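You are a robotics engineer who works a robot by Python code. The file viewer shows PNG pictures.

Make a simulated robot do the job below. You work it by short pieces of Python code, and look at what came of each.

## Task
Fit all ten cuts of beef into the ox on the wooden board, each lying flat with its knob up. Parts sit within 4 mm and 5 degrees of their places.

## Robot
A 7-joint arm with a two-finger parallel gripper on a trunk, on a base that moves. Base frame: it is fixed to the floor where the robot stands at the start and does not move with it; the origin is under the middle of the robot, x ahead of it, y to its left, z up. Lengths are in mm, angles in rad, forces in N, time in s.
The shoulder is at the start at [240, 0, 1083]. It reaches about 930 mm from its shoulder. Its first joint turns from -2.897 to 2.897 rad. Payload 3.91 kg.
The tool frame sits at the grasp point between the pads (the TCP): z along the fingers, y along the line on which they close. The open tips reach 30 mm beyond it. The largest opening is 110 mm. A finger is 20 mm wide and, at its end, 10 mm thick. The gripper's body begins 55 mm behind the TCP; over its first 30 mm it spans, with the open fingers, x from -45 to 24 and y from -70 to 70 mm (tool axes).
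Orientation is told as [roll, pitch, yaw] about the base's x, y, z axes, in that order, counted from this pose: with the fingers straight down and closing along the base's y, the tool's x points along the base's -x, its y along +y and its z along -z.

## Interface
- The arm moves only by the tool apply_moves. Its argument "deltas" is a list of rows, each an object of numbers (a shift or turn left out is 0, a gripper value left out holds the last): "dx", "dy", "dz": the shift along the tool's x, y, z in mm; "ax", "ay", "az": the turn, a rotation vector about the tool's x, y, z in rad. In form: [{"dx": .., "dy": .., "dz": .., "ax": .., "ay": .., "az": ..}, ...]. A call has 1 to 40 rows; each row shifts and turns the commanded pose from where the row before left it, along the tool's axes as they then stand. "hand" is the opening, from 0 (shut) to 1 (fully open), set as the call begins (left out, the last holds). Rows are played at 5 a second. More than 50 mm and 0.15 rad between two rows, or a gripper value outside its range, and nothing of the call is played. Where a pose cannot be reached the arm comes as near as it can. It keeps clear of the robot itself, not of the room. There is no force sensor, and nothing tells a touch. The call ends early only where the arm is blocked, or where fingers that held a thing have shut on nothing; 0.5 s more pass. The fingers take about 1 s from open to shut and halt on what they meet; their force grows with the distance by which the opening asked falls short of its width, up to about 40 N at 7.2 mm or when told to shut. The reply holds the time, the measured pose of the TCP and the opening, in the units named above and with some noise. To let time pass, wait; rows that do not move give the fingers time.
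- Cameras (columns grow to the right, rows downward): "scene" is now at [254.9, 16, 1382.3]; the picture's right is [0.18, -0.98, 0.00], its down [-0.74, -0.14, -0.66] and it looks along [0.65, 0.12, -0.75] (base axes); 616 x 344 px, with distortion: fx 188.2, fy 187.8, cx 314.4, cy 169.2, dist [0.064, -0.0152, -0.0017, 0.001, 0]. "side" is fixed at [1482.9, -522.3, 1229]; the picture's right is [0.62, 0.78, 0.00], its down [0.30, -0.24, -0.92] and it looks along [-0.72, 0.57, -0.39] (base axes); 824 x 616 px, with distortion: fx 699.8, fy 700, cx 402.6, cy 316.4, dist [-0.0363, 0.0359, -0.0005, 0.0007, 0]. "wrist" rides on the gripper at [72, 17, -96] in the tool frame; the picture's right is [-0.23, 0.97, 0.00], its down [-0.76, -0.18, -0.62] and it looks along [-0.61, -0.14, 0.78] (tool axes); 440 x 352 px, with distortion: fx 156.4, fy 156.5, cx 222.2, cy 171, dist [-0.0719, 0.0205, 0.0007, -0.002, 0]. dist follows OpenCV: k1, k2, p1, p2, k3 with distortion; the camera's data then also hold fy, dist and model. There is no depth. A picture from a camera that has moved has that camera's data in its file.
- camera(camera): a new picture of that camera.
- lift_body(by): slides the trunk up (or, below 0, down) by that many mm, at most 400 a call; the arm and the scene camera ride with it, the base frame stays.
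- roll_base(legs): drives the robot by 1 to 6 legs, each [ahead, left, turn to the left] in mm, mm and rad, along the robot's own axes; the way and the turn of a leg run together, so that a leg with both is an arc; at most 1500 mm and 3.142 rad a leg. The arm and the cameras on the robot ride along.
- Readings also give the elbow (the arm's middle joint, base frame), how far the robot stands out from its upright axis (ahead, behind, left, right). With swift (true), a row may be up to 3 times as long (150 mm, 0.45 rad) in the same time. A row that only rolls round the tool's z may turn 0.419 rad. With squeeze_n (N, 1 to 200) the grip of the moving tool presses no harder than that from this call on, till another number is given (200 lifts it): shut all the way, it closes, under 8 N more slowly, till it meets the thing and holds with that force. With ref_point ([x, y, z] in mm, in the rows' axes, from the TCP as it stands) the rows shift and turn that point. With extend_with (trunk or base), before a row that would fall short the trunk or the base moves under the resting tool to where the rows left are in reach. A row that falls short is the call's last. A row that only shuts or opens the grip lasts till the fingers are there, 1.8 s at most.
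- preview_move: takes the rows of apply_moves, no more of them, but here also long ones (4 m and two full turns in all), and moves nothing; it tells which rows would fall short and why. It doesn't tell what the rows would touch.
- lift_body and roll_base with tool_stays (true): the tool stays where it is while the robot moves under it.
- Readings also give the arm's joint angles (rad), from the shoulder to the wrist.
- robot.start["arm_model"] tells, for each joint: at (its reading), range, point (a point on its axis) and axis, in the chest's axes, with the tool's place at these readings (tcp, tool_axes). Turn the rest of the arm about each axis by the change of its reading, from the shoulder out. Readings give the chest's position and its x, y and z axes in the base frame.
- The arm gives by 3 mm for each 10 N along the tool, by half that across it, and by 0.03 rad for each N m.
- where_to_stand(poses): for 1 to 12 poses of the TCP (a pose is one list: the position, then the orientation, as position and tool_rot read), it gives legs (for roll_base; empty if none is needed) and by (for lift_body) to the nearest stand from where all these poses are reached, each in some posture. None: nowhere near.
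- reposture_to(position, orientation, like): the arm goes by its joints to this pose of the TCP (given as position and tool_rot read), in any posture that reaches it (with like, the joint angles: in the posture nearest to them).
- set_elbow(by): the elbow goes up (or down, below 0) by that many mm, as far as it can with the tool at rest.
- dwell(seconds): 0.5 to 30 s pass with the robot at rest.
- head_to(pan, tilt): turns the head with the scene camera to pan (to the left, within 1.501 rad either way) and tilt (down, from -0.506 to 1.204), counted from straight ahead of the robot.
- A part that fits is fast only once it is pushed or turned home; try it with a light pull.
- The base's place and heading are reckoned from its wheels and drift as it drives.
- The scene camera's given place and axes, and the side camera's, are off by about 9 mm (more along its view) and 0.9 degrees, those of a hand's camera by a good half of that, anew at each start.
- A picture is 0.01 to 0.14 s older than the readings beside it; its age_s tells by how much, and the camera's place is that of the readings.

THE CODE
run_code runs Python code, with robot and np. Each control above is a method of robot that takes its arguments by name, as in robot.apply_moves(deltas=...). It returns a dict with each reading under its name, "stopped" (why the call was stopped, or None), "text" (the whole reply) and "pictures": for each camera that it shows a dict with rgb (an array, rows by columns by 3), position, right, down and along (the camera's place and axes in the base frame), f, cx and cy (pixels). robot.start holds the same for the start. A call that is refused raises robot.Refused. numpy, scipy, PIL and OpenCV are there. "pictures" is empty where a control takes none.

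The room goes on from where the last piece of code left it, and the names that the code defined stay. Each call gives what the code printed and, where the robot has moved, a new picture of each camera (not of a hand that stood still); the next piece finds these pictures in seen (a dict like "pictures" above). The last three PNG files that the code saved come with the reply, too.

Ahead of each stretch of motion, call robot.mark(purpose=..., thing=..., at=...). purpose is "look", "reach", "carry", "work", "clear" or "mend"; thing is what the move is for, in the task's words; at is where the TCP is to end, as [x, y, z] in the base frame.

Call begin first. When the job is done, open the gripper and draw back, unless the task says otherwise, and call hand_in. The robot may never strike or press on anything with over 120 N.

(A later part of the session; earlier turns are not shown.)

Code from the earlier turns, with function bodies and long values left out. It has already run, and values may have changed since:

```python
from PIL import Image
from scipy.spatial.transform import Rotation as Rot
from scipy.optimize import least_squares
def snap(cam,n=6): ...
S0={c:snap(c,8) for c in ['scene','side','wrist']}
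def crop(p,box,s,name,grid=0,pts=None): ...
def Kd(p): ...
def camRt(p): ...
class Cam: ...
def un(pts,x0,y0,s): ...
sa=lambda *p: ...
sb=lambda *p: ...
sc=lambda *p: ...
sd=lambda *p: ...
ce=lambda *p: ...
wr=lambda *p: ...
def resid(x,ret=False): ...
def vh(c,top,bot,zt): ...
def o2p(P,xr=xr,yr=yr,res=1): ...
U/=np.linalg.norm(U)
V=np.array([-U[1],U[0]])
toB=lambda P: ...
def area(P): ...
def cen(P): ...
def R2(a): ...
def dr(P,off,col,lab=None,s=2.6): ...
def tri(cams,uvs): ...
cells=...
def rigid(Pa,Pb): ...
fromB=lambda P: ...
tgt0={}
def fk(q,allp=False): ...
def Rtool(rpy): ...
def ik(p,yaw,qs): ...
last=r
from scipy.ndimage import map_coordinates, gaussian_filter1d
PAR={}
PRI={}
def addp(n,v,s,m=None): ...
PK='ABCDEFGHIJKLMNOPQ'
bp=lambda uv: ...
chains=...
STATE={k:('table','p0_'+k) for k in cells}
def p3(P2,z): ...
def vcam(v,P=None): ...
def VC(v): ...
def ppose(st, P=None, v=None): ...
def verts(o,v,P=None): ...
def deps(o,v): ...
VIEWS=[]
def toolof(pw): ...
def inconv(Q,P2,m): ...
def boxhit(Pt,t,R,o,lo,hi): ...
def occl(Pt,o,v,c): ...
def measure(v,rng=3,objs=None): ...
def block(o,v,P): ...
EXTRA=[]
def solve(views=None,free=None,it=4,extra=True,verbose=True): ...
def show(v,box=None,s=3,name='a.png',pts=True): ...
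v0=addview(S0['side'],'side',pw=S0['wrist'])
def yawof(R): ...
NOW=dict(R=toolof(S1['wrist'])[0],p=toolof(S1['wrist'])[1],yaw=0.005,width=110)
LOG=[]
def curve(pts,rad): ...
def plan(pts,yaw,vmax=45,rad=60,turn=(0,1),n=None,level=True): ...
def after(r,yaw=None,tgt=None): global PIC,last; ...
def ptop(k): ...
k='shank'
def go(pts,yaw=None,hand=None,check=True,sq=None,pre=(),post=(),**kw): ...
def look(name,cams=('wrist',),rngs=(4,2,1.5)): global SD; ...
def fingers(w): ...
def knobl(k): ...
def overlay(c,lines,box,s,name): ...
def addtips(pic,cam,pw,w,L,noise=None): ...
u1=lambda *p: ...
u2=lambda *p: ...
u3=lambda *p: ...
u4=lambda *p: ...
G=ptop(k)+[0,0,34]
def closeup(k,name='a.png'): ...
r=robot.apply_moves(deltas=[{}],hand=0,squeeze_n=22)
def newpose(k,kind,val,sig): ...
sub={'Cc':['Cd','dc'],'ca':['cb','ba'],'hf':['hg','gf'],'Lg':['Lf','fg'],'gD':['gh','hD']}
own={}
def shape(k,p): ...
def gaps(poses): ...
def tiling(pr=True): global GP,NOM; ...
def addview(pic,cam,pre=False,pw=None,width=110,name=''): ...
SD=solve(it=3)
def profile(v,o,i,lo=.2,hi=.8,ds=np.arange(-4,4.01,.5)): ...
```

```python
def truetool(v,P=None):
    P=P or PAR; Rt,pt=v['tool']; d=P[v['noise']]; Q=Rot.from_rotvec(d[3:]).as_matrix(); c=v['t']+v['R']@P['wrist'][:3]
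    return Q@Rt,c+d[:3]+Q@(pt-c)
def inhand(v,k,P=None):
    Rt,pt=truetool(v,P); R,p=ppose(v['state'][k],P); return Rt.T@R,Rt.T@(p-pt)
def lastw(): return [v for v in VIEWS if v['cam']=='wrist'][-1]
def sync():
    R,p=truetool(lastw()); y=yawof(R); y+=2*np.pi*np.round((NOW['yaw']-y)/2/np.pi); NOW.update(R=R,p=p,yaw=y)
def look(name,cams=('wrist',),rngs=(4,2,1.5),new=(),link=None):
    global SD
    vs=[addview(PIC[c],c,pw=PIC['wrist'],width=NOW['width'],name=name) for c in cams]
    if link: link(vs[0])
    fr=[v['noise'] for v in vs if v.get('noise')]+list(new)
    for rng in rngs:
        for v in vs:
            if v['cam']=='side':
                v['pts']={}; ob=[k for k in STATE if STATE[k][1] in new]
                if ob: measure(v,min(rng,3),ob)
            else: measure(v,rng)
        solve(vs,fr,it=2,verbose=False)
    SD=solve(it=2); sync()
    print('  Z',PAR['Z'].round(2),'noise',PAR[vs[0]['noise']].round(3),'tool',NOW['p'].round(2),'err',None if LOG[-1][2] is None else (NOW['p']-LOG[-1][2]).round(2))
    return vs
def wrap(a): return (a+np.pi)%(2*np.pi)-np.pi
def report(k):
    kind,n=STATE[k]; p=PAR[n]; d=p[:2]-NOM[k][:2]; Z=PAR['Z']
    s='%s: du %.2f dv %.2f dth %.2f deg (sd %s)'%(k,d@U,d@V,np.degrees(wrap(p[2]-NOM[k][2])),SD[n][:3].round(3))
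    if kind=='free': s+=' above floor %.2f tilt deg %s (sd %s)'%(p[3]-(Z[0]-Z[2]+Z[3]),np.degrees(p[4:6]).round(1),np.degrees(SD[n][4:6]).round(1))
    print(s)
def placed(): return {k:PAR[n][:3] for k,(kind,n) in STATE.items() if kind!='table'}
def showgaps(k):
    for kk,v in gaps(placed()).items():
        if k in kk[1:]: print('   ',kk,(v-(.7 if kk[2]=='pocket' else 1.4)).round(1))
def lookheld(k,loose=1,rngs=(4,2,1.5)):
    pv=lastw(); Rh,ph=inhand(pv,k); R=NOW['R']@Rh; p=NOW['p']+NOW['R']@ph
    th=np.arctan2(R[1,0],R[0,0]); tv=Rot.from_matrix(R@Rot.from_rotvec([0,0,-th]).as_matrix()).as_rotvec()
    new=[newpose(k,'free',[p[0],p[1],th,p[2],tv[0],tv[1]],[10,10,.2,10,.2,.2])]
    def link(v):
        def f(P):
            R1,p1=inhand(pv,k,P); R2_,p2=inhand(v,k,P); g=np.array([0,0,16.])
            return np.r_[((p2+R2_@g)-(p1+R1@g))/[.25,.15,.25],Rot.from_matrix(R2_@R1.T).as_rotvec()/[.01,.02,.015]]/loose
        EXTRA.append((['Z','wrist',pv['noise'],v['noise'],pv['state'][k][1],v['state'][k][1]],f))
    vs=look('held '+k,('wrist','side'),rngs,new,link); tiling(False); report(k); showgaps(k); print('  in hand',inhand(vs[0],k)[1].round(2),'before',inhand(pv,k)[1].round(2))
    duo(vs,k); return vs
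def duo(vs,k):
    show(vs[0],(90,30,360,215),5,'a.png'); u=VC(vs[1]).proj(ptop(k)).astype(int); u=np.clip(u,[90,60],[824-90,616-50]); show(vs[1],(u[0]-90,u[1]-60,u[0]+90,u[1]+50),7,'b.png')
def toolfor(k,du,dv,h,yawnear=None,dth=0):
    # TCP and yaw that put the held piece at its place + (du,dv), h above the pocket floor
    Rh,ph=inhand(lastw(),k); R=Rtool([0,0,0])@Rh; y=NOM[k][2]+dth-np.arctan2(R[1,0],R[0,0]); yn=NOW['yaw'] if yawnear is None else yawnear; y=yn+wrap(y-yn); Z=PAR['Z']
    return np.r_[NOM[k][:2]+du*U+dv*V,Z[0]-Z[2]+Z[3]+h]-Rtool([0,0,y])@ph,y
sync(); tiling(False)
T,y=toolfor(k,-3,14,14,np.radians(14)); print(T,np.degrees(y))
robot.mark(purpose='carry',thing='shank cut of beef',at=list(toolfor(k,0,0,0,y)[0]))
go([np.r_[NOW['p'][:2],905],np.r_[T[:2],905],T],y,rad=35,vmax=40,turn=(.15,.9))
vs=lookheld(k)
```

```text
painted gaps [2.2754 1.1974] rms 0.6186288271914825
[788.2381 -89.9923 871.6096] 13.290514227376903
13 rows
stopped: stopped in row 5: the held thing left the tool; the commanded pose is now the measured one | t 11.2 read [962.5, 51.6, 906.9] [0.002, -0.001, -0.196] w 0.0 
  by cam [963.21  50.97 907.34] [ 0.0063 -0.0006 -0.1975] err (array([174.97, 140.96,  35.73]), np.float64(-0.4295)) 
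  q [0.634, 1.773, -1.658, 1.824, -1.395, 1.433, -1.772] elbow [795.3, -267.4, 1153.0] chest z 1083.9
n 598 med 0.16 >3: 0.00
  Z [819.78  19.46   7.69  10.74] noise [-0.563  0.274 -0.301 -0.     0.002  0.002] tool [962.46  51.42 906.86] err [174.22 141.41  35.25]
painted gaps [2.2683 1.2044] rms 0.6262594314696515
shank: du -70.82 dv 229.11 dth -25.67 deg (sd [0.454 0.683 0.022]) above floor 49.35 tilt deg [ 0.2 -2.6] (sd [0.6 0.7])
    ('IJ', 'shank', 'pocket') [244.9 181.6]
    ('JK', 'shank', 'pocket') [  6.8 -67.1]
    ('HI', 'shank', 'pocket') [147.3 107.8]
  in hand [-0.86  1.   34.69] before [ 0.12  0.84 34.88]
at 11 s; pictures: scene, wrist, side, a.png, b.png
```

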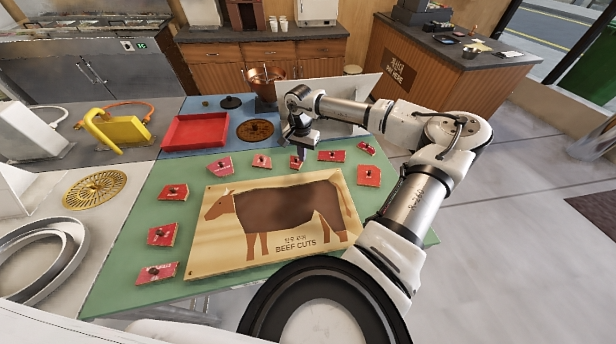

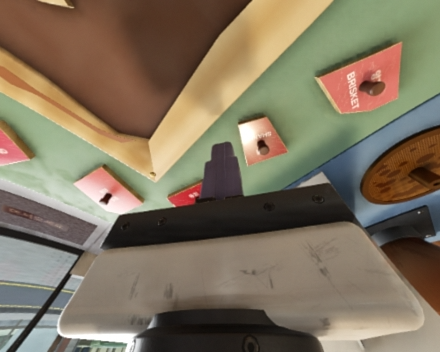

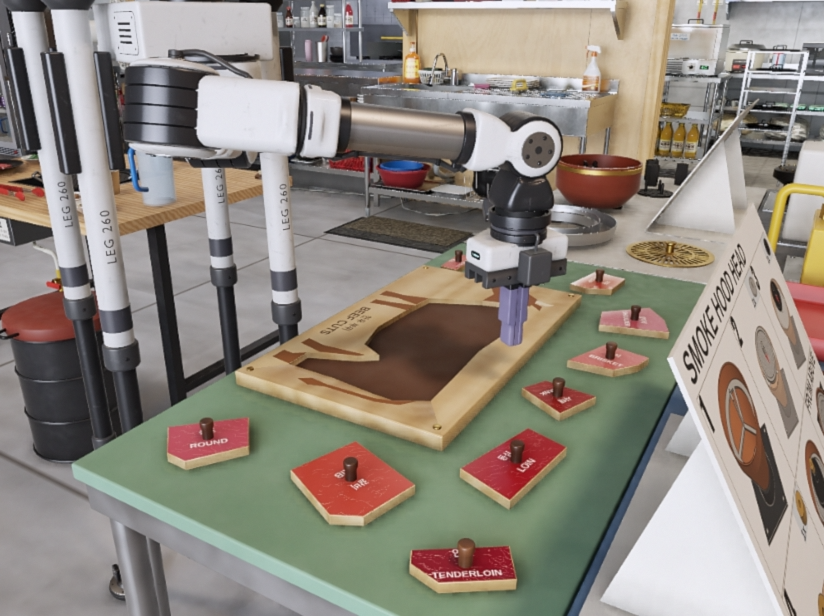

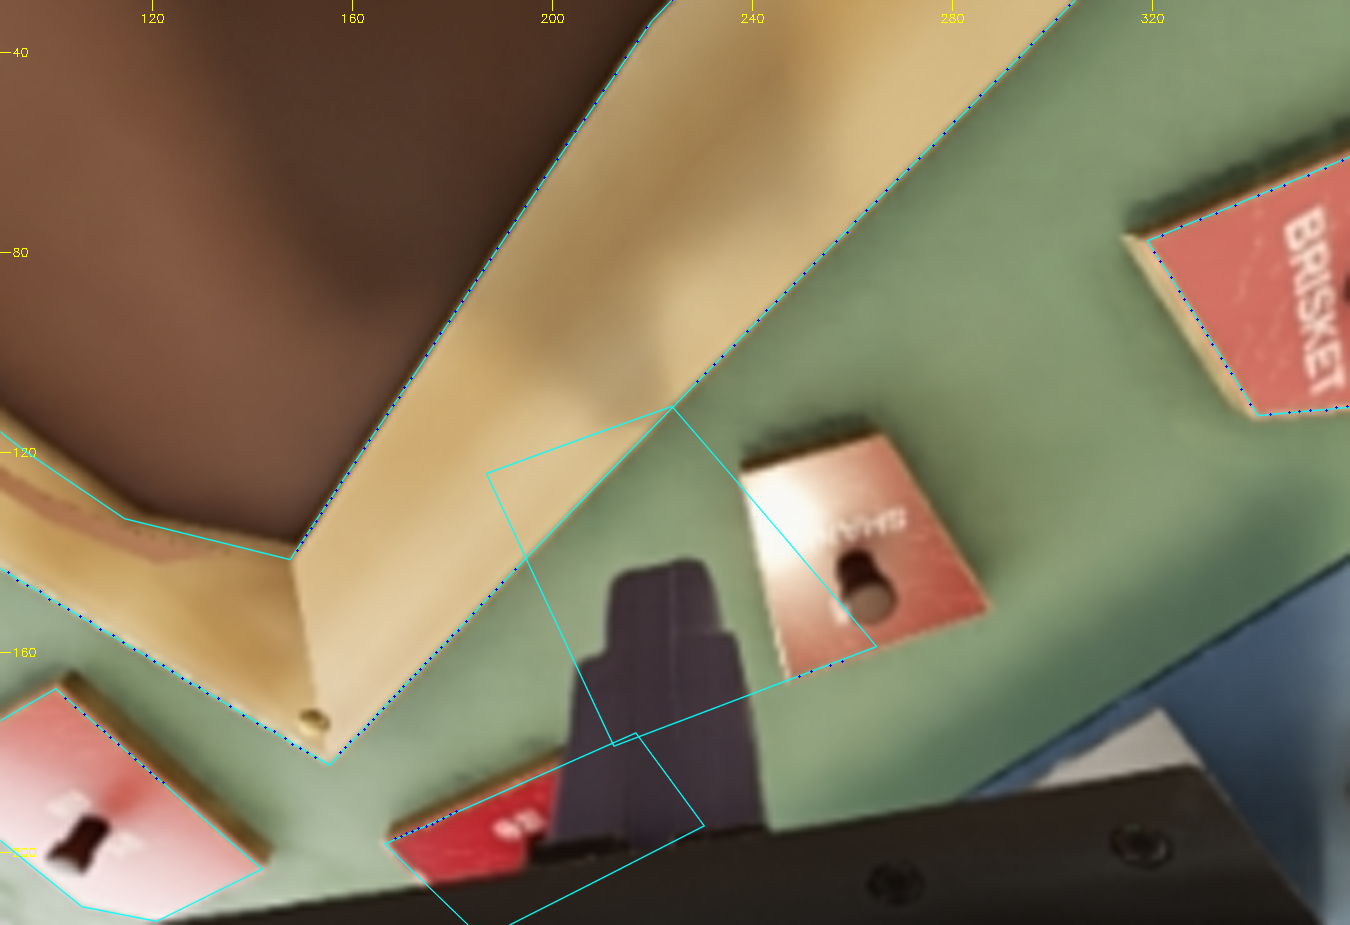

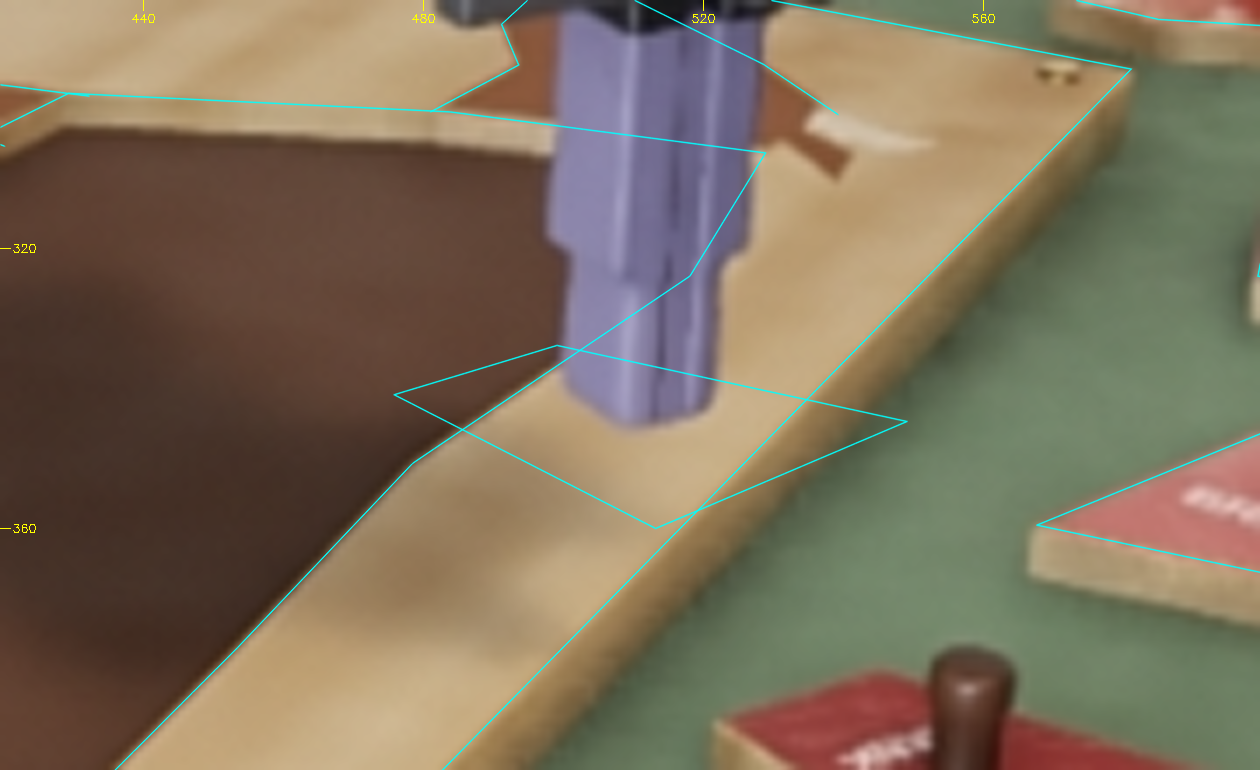

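```python
print(last['text'])
EXTRA.pop(); bad=STATE[k][1]; del PAR[bad],PRI[bad]
cw=VC(vs[0]); zp=PAR['Z'][0]-PAR['Z'][1]+PAR['Z'][3]
W=cw.plane(un([(741,473),(881,436),(989,608),(792,680)],90,30,5),zp)[:,:2]
th,t=rigid(PAR['sh_shank'].reshape(-1,2),W); print(th,t,PAR['p0_shank'])
n=newpose(k,'table',[*t,th],[10,10,.2])
for v in vs: v['state']=dict(STATE); v['meas'].pop(k,None)
for rng in (2,1.5):
    measure(vs[0],rng); measure(vs[1],rng,[k]); SD=solve(it=2)
sync(); print(PAR[n],SD[n],PAR['Z'],PAR['wrist']); duo(vs,k)
crop(S0['side'],(445,530,490,575),20,'c.png',5)
print(np.linalg.norm(ptop('tender')-VC(v0).t)/700)
```

```text
clock: 11.2
position: [962.5, 51.6, 906.9]
tool_rot: [0.002, -0.001, -0.196]
width: 0.0
joint angles: [0.634, 1.773, -1.658, 1.824, -1.395, 1.433, -1.772]
elbow: [795.3, -267.4, 1153.0]
joints allow a turn about the tool's z of: [4.887, -1.222]
trunk travel left (down, up): [-599.0, 83.0]
robot x, y, heading: [244.2, -88.8, 0.005]
stands out: [765.0, 340.0, 340.0, 340.0]
chest position: [385.3, -87.0, 1083.9]
chest axes: [[1.0, 0.0049, 0.0], [-0.0049, 1.0, 0.0], [0.0, 0.0, 1.0]]
head pan, tilt: [0.185, 0.853]
stopped in row 5: the held thing left the tool; the commanded pose is now the measured one
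-1.6999861555293936 [1008.5015   91.5142] [1019.0345   96.3842   -1.7972]
n 610 med 0.16 >3: 0.00
n 610 med 0.16 >3: 0.00
[1009.1395   92.0349   -1.7148] [0.4    0.3966 0.0183] [819.7105  19.4485   7.6788  10.7477] [ -0.8008   1.7198 -13.1791   0.0114  -0.0014  -0.0036]
0.8957233504055578
at 11 s; pictures: a.png, b.png, c.png
```

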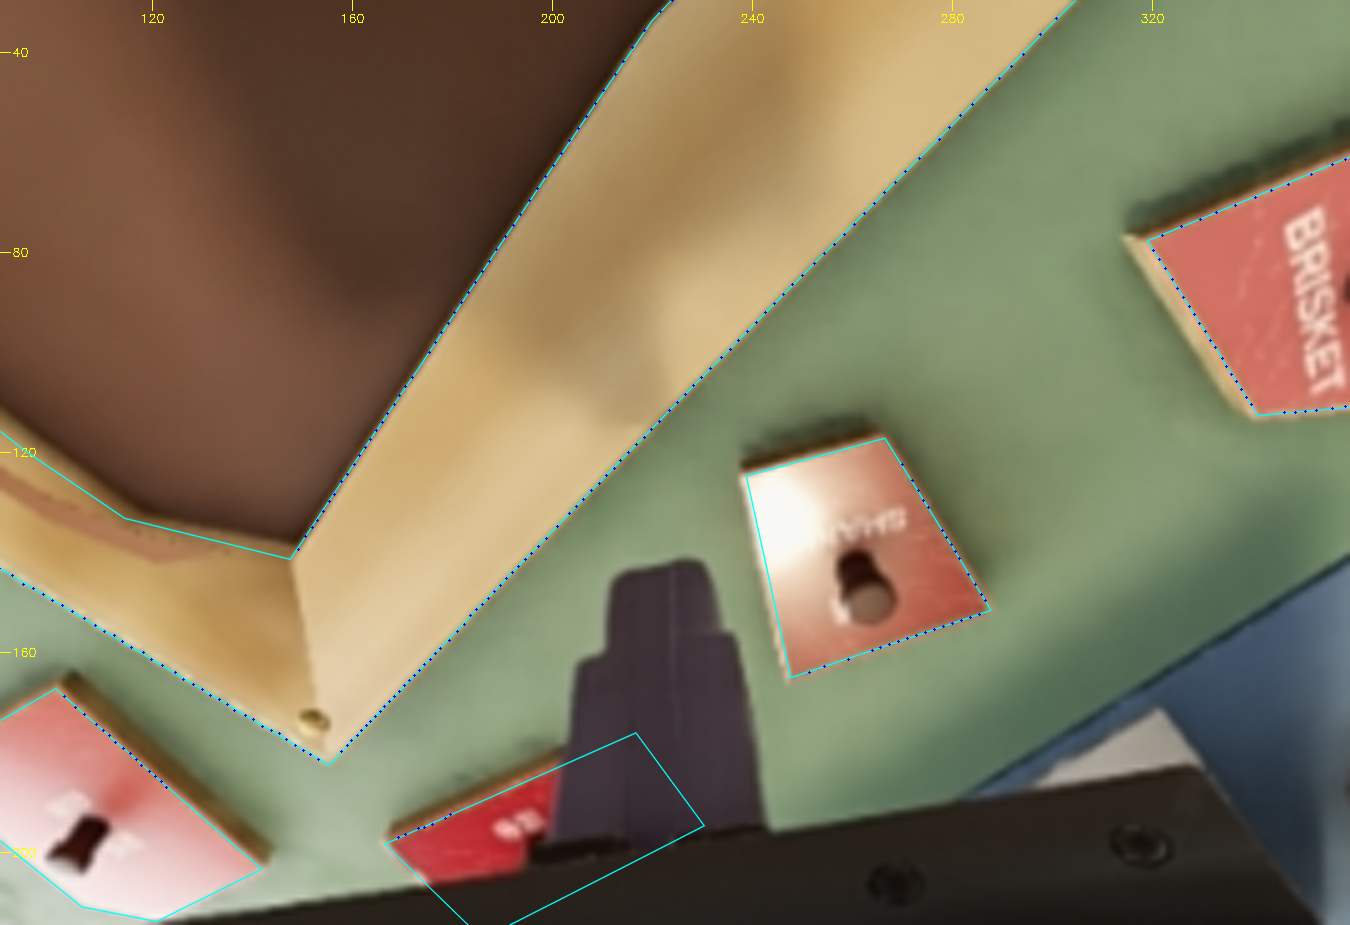

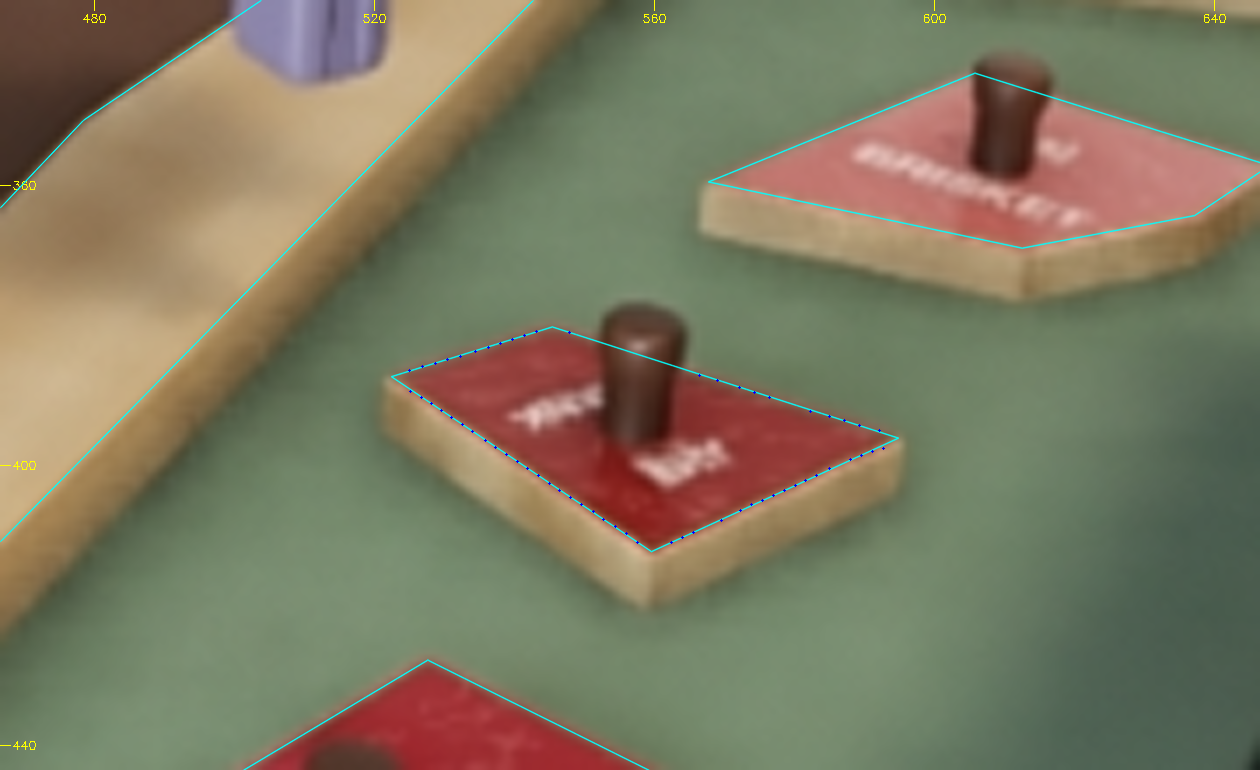

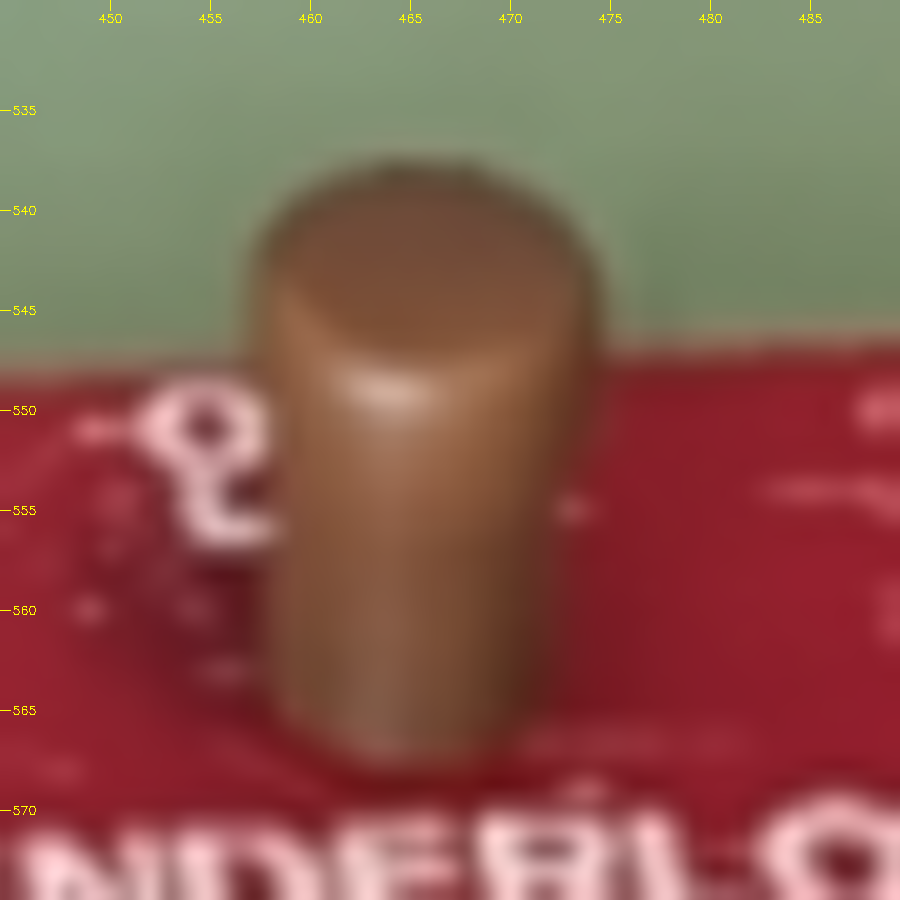

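```python
G=ptop(k)+[0,0,33]
robot.mark(purpose='mend',thing='shank cut of beef',at=list(G))
go([G+[0,0,45],G],np.radians(-11),hand=.38,vmax=20,rad=25,sq=200)
vs=look('at shank'); print('knob in tool',inhand(vs[0],k)[1])
closeup(k)
```

```text
8 rows
stopped: None | t 13.1 read [1007.7, 92.0, 843.3] [-0.007, -0.005, -0.195] w 42.2 
  by cam [1008.43   92.82  843.36] [-0.0053 -0.0023 -0.1948] err (array([-0.71,  0.79, -0.65]), np.float64(-0.0028)) 
  q [0.454, 1.672, -1.763, 1.592, -1.475, 1.382, -1.822] elbow [824.4, -210.1, 1116.6] chest z 1083.9
n 632 med 0.16 >3: 0.00
  Z [819.7   19.45   7.68  10.75] noise [ 0.215 -0.469 -0.014  0.    -0.001 -0.001] tool [1008.7    92.32  843.39] err [-0.44  0.29 -0.62]
knob in tool [-0.2893  0.0345 32.393 ]
at 13 s; pictures: scene, wrist, side, a.png
```

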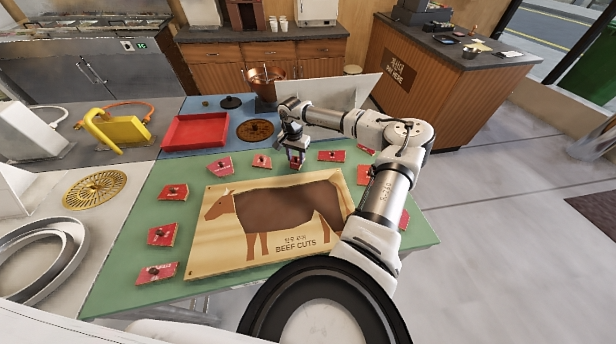

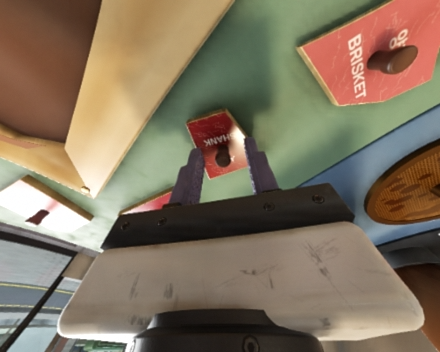

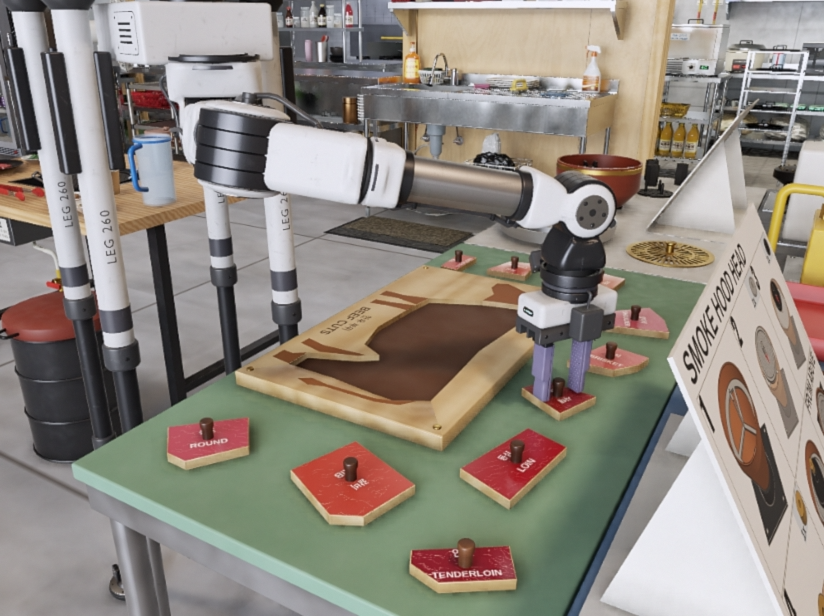

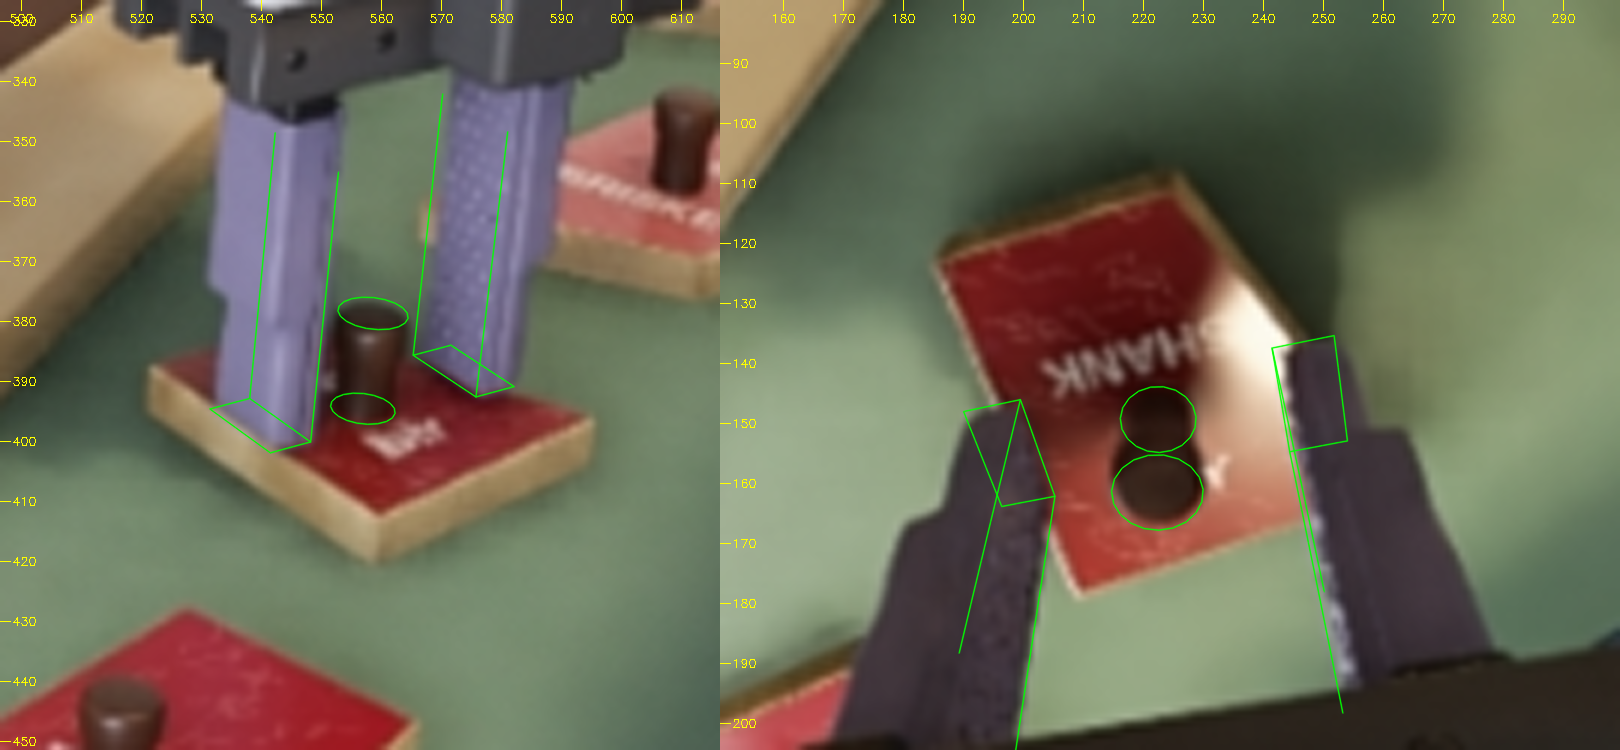

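```python
def grip(k):
    r=robot.apply_moves(deltas=[{}],hand=0); after(r)
    n=newpose(k,'table',PAR[STATE[k][1]],[3,3,.05])
    vs=look('grip '+k,('wrist','side'),(2.5,1.5),[n]); print('knob in tool',inhand(vs[0],k)[1]); return vs
vs=grip(k)
robot.mark(purpose='carry',thing='shank cut of beef',at=list(toolfor(k,0,0,0,y)[0]))
go([NOW['p']+[0,0,14]],vmax=6,level=False)
if NOW['width']>8: vs=lookheld(k)
```

```text
stopped: None | t 14.3 read [1007.7, 91.9, 843.3] [-0.007, -0.005, -0.195] w 12.6 
  by cam [1008.45   92.72  843.27] [-0.0051 -0.0025 -0.195 ] err None 
  q [0.454, 1.672, -1.763, 1.592, -1.477, 1.381, -1.822] elbow [824.4, -210.1, 1116.6] chest z 1083.9
n 662 med 0.16 >3: 0.00
  Z [819.69  19.45   7.68  10.74] noise [ 0.051 -0.398 -0.05   0.    -0.001 -0.001] tool [1008.56   92.29  843.27] err None
knob in tool [-0.3823  0.3332 32.2929]
4 rows
stopped: None | t 15.4 read [1008.0, 91.7, 858.9] [-0.005, -0.005, -0.195] w 12.6 
  by cam [1007.96   91.82  857.74] [-0.0048 -0.0036 -0.1951] err (array([-0.61, -0.47,  0.47]), np.float64(0.0004)) 
  q [0.457, 1.691, -1.744, 1.597, -1.457, 1.4, -1.824] elbow [820.2, -213.7, 1123.1] chest z 1083.9
n 692 med 0.16 >3: 0.00
  Z [819.62  19.46   7.68  10.74] noise [ 0.31   0.283  0.544  0.001 -0.    -0.   ] tool [1008.28   92.16  858.28] err [-0.29 -0.13  1.01]
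painted gaps [2.2487 1.2186] rms 0.6382173190159343
shank: du -91.26 dv 286.00 dth -28.52 deg (sd [0.341 0.34  0.017]) above floor 3.17 tilt deg [ 0.1 -0. ] (sd [0.2 0.2])
    ('IJ', 'shank', 'pocket') [314.4 215.4]
    ('JK', 'shank', 'pocket') [   6.7 -102.5]
    ('HI', 'shank', 'pocket') [198.1 138.7]
  in hand [-0.39  0.32 32.42] before [-0.39  0.32 32.3 ]
at 15 s; pictures: scene, wrist, side, a.png, b.png
```

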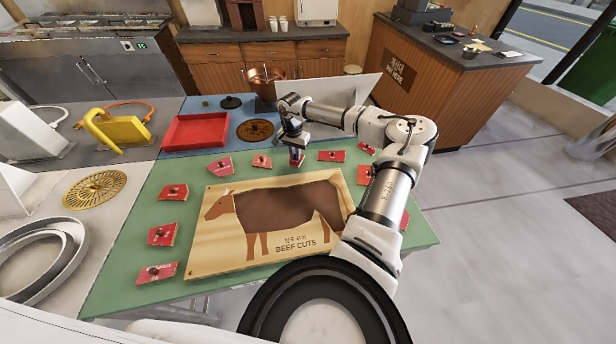

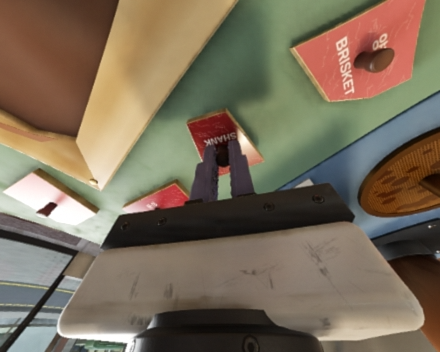

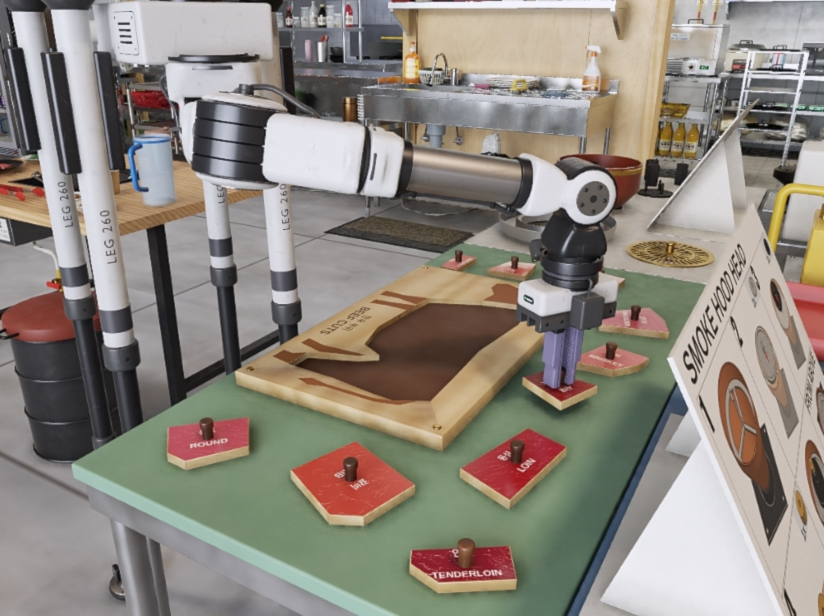

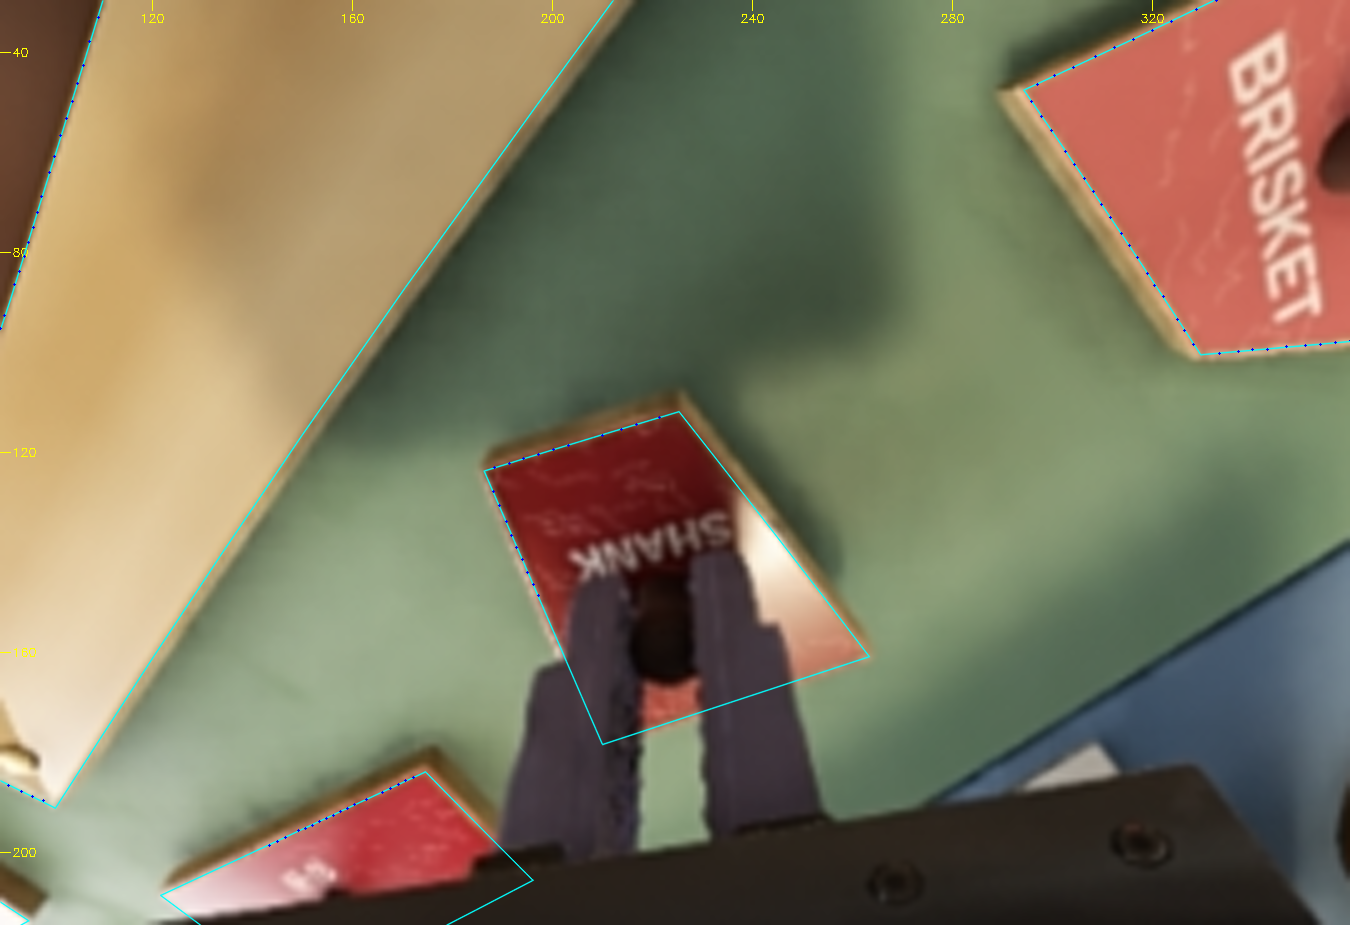

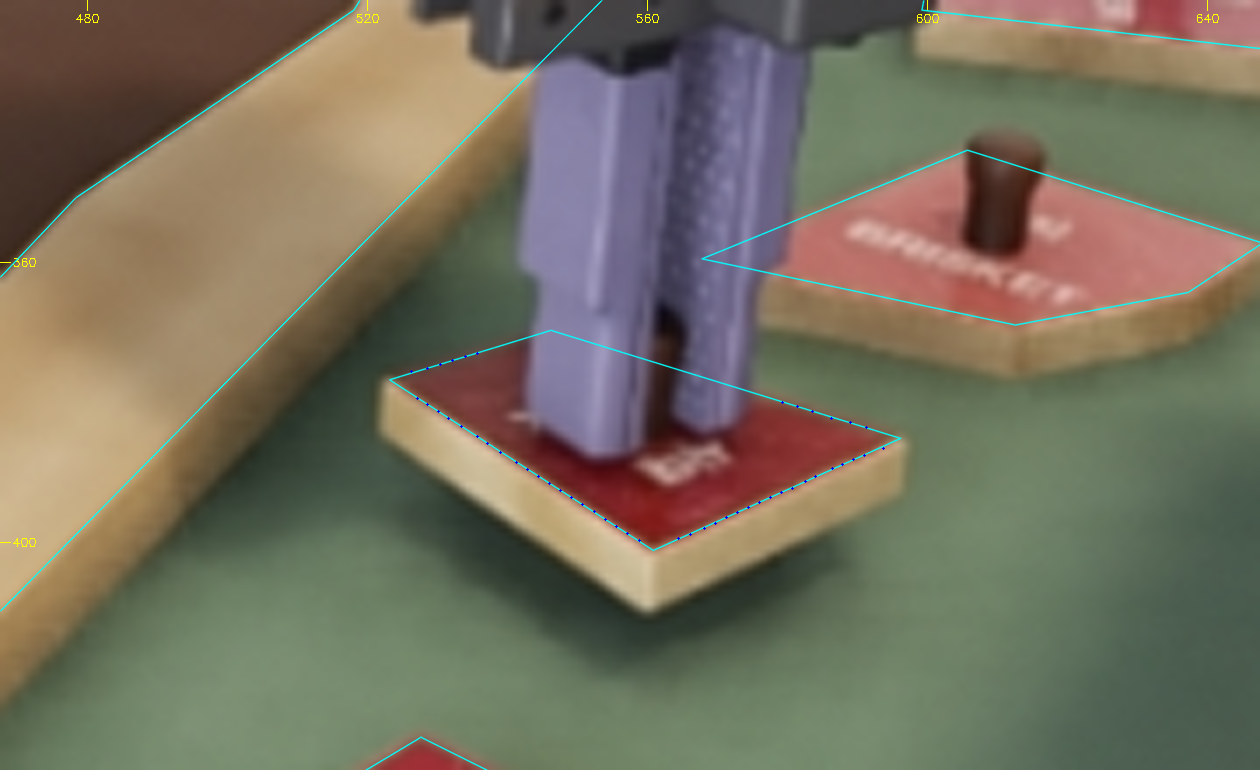

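```python
T,y=toolfor(k,-3,14,14,np.radians(14)); print(T,np.degrees(y))
go([np.r_[NOW['p'][:2],885],np.r_[T[:2],885],T],y,rad=25,vmax=32,turn=(.1,.9))
if NOW['width']>8: vs=lookheld(k)
```

```text
[787.4589 -89.5691 869.1073] 17.32873552151856
15 rows
stopped: None | t 18.9 read [788.5, -90.7, 869.8] [0.003, 0.001, 0.304] w 12.6 
  by cam [788.76 -90.99 869.76] [0.0023 0.0028 0.3007] err (array([ 1.3 , -1.42,  0.66]), np.float64(-0.0017)) 
  q [1.243, 1.768, -1.679, 2.47, -1.527, 1.351, -2.229] elbow [633.0, -410.8, 1153.4] chest z 1083.9
n 750 med 0.17 >3: 0.00
  Z [819.82  19.47   7.92  10.74] noise [ 0.124 -0.143 -0.896 -0.    -0.    -0.   ] tool [788.9  -91.16 868.87] err [ 1.44 -1.59 -0.24]
painted gaps [2.1784 1.4618] rms 0.6584787317839588
shank: du -0.66 dv 14.92 dth -0.34 deg (sd [0.385 0.365 0.017]) above floor 13.73 tilt deg [0.6 0.2] (sd [0.2 0.3])
    ('IJ', 'shank', 'pocket') [15.7 16.1]
    ('JK', 'shank', 'pocket') [5.8 6. ]
    ('HI', 'shank', 'pocket') [2.  2.2]
  in hand [-0.57  0.26 32.51] before [-0.4   0.24 32.42]
at 19 s; pictures: scene, wrist, side, a.png, b.png
```

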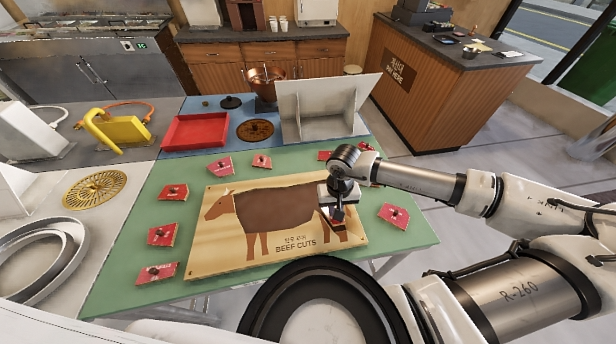

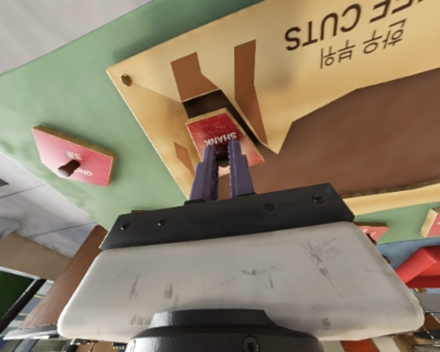

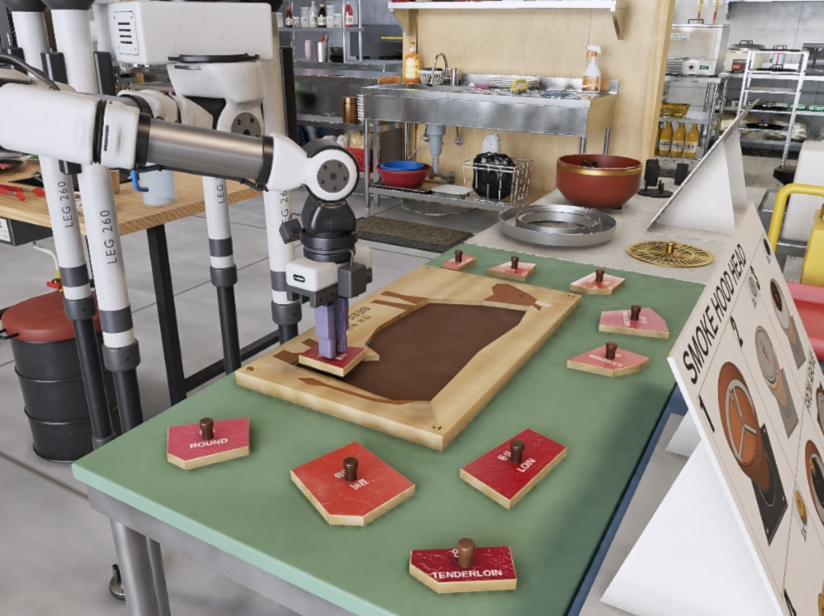

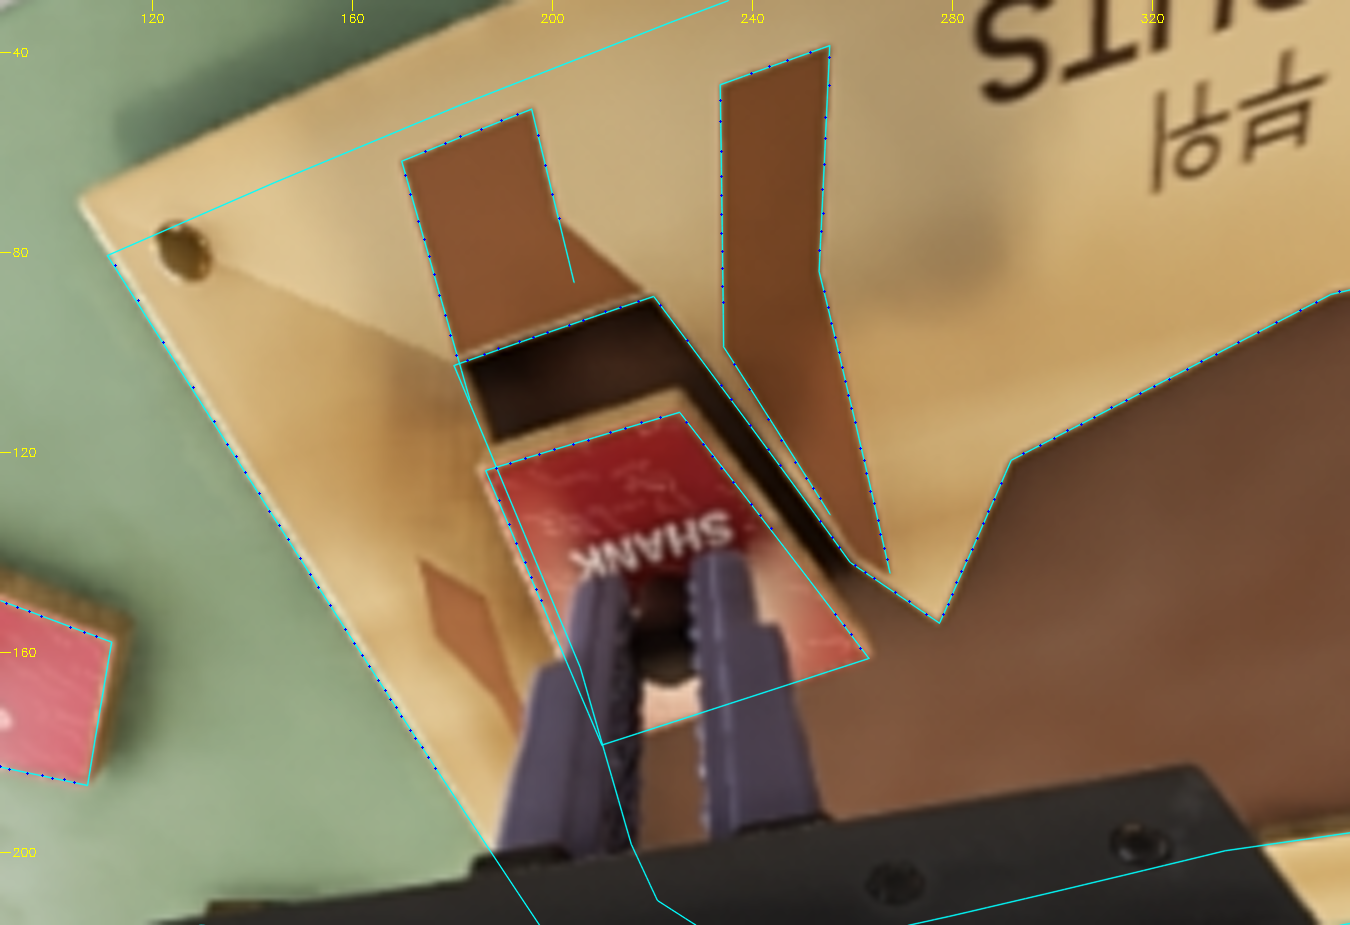

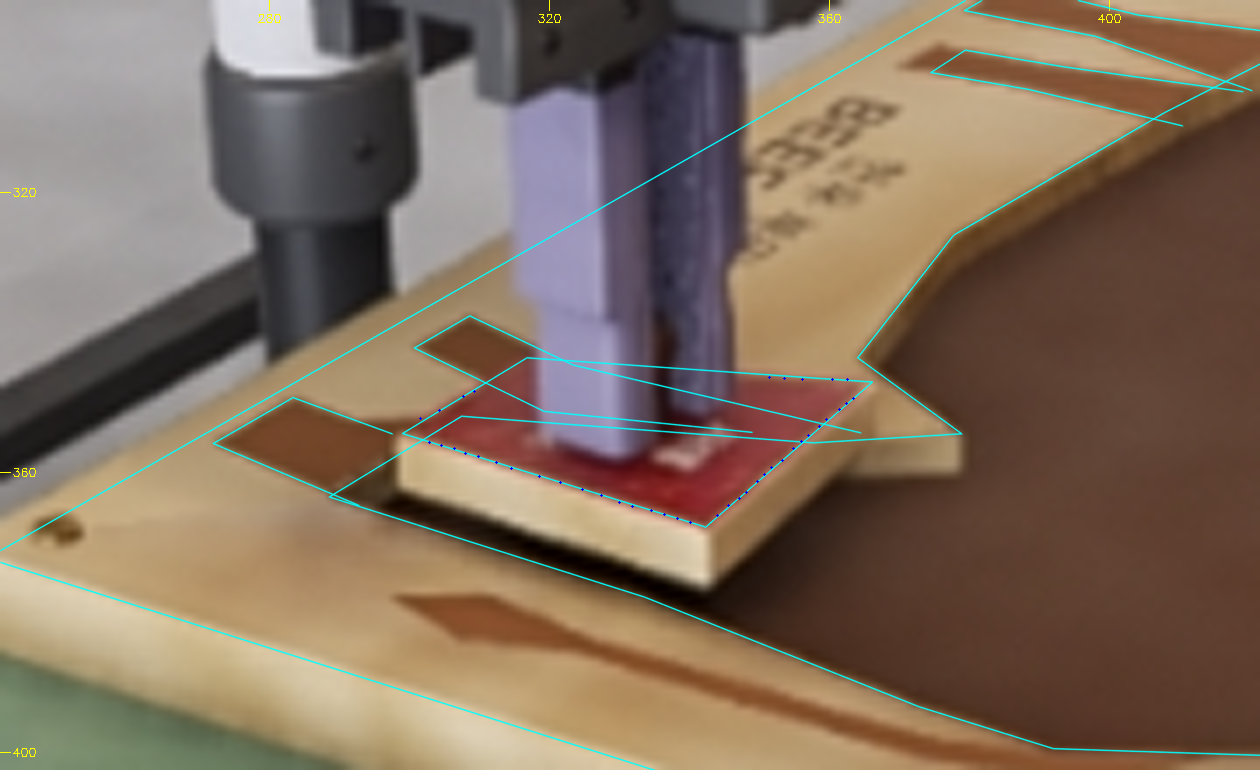

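```python
def recentre():
    for n in ['pocket','board']+list(chains)+['sh_'+k for k in cells]+['p0_'+k for k in cells]: PRI[n][0][:]=PAR[n]
cs=VC(v0); zb=PAR['Z'][0]; Bd=PAR['board'].reshape(-1,2); Bd[3]=VC(vs[0]).plane(un([(79,200)],90,30,5),zb)[0,:2]; Bd[0]=Bd[1]+Bd[3]-Bd[2]
for n,v in chains.items(): PAR[n][:]=cs.plane(v,zb)[:,:2].ravel(); PRI[n][1][:]=3
def rect(P):
    B=P['board'].reshape(-1,2); return np.r_[(B[0]+B[2]-B[1]-B[3])/.1,(np.linalg.norm(B[0]-B[2])-np.linalg.norm(B[1]-B[3]))/.1]
EXTRA.append((['board'],rect)); recentre()
for v in VIEWS:
    if v['cam']!='side' or v is v0: measure(v,2)
SD=solve(it=3); recentre(); sync(); tiling(False); report(k); showgaps(k)
Bd=PAR['board'].reshape(-1,2); print(np.linalg.norm(Bd[0]-Bd[1]),np.linalg.norm(Bd[1]-Bd[2]))
A_,y=toolfor(k,-1.3,11,1.2); B_,y=toolfor(k,0.1,-1.0,0.3)
go([A_,B_],y,vmax=6,rad=5)
vs=lookheld(k,2,(3,2,1.5))
```

```text
n 764 med 0.19 >3: 0.00
painted gaps [2.247  1.4281] rms 0.681868450196483
shank: du -0.66 dv 15.05 dth -0.41 deg (sd [0.347 0.32  0.017]) above floor 13.77 tilt deg [0.6 0.2] (sd [0.2 0.3])
    ('IJ', 'shank', 'pocket') [15.7 16.1]
    ('JK', 'shank', 'pocket') [5.9 6. ]
    ('HI', 'shank', 'pocket') [1.9 2.2]
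297.28879818295866 498.18365754873673
6 rows
stopped: None | t 20.5 read [773.0, -96.5, 856.4] [-0.001, -0.008, 0.311] w 13.2 
  by cam [772.39 -98.61 854.82] [-0.0001 -0.0071  0.3105] err (array([-1.49, -0.87, -0.5 ]), np.float64(0.0025)) 
  q [1.278, 1.759, -1.721, 2.517, -1.587, 1.328, -2.22] elbow [622.7, -415.2, 1146.1] chest z 1083.9
n 814 med 0.19 >3: 0.00
  Z [819.63  19.48   7.94  10.73] noise [ 1.07   1.675  0.475 -0.    -0.    -0.001] tool [773.47 -97.02 855.29] err [-0.4   0.73 -0.02]
painted gaps [2.2496 1.4529] rms 0.6825531277897795
shank: du -0.98 dv -0.27 dth 0.09 deg (sd [0.349 0.312 0.017]) above floor 0.52 tilt deg [ 0.5 -0.2] (sd [0.4 0.5])
    ('IJ', 'shank', 'pocket') [0.6 0.6]
    ('JK', 'shank', 'pocket') [ 0.3 -0.2]
    ('HI', 'shank', 'pocket') [2.  1.9]
  in hand [-0.51  0.4  32.36] before [-0.42  0.31 32.45]
at 21 s; pictures: scene, wrist, side, a.png, b.png
```

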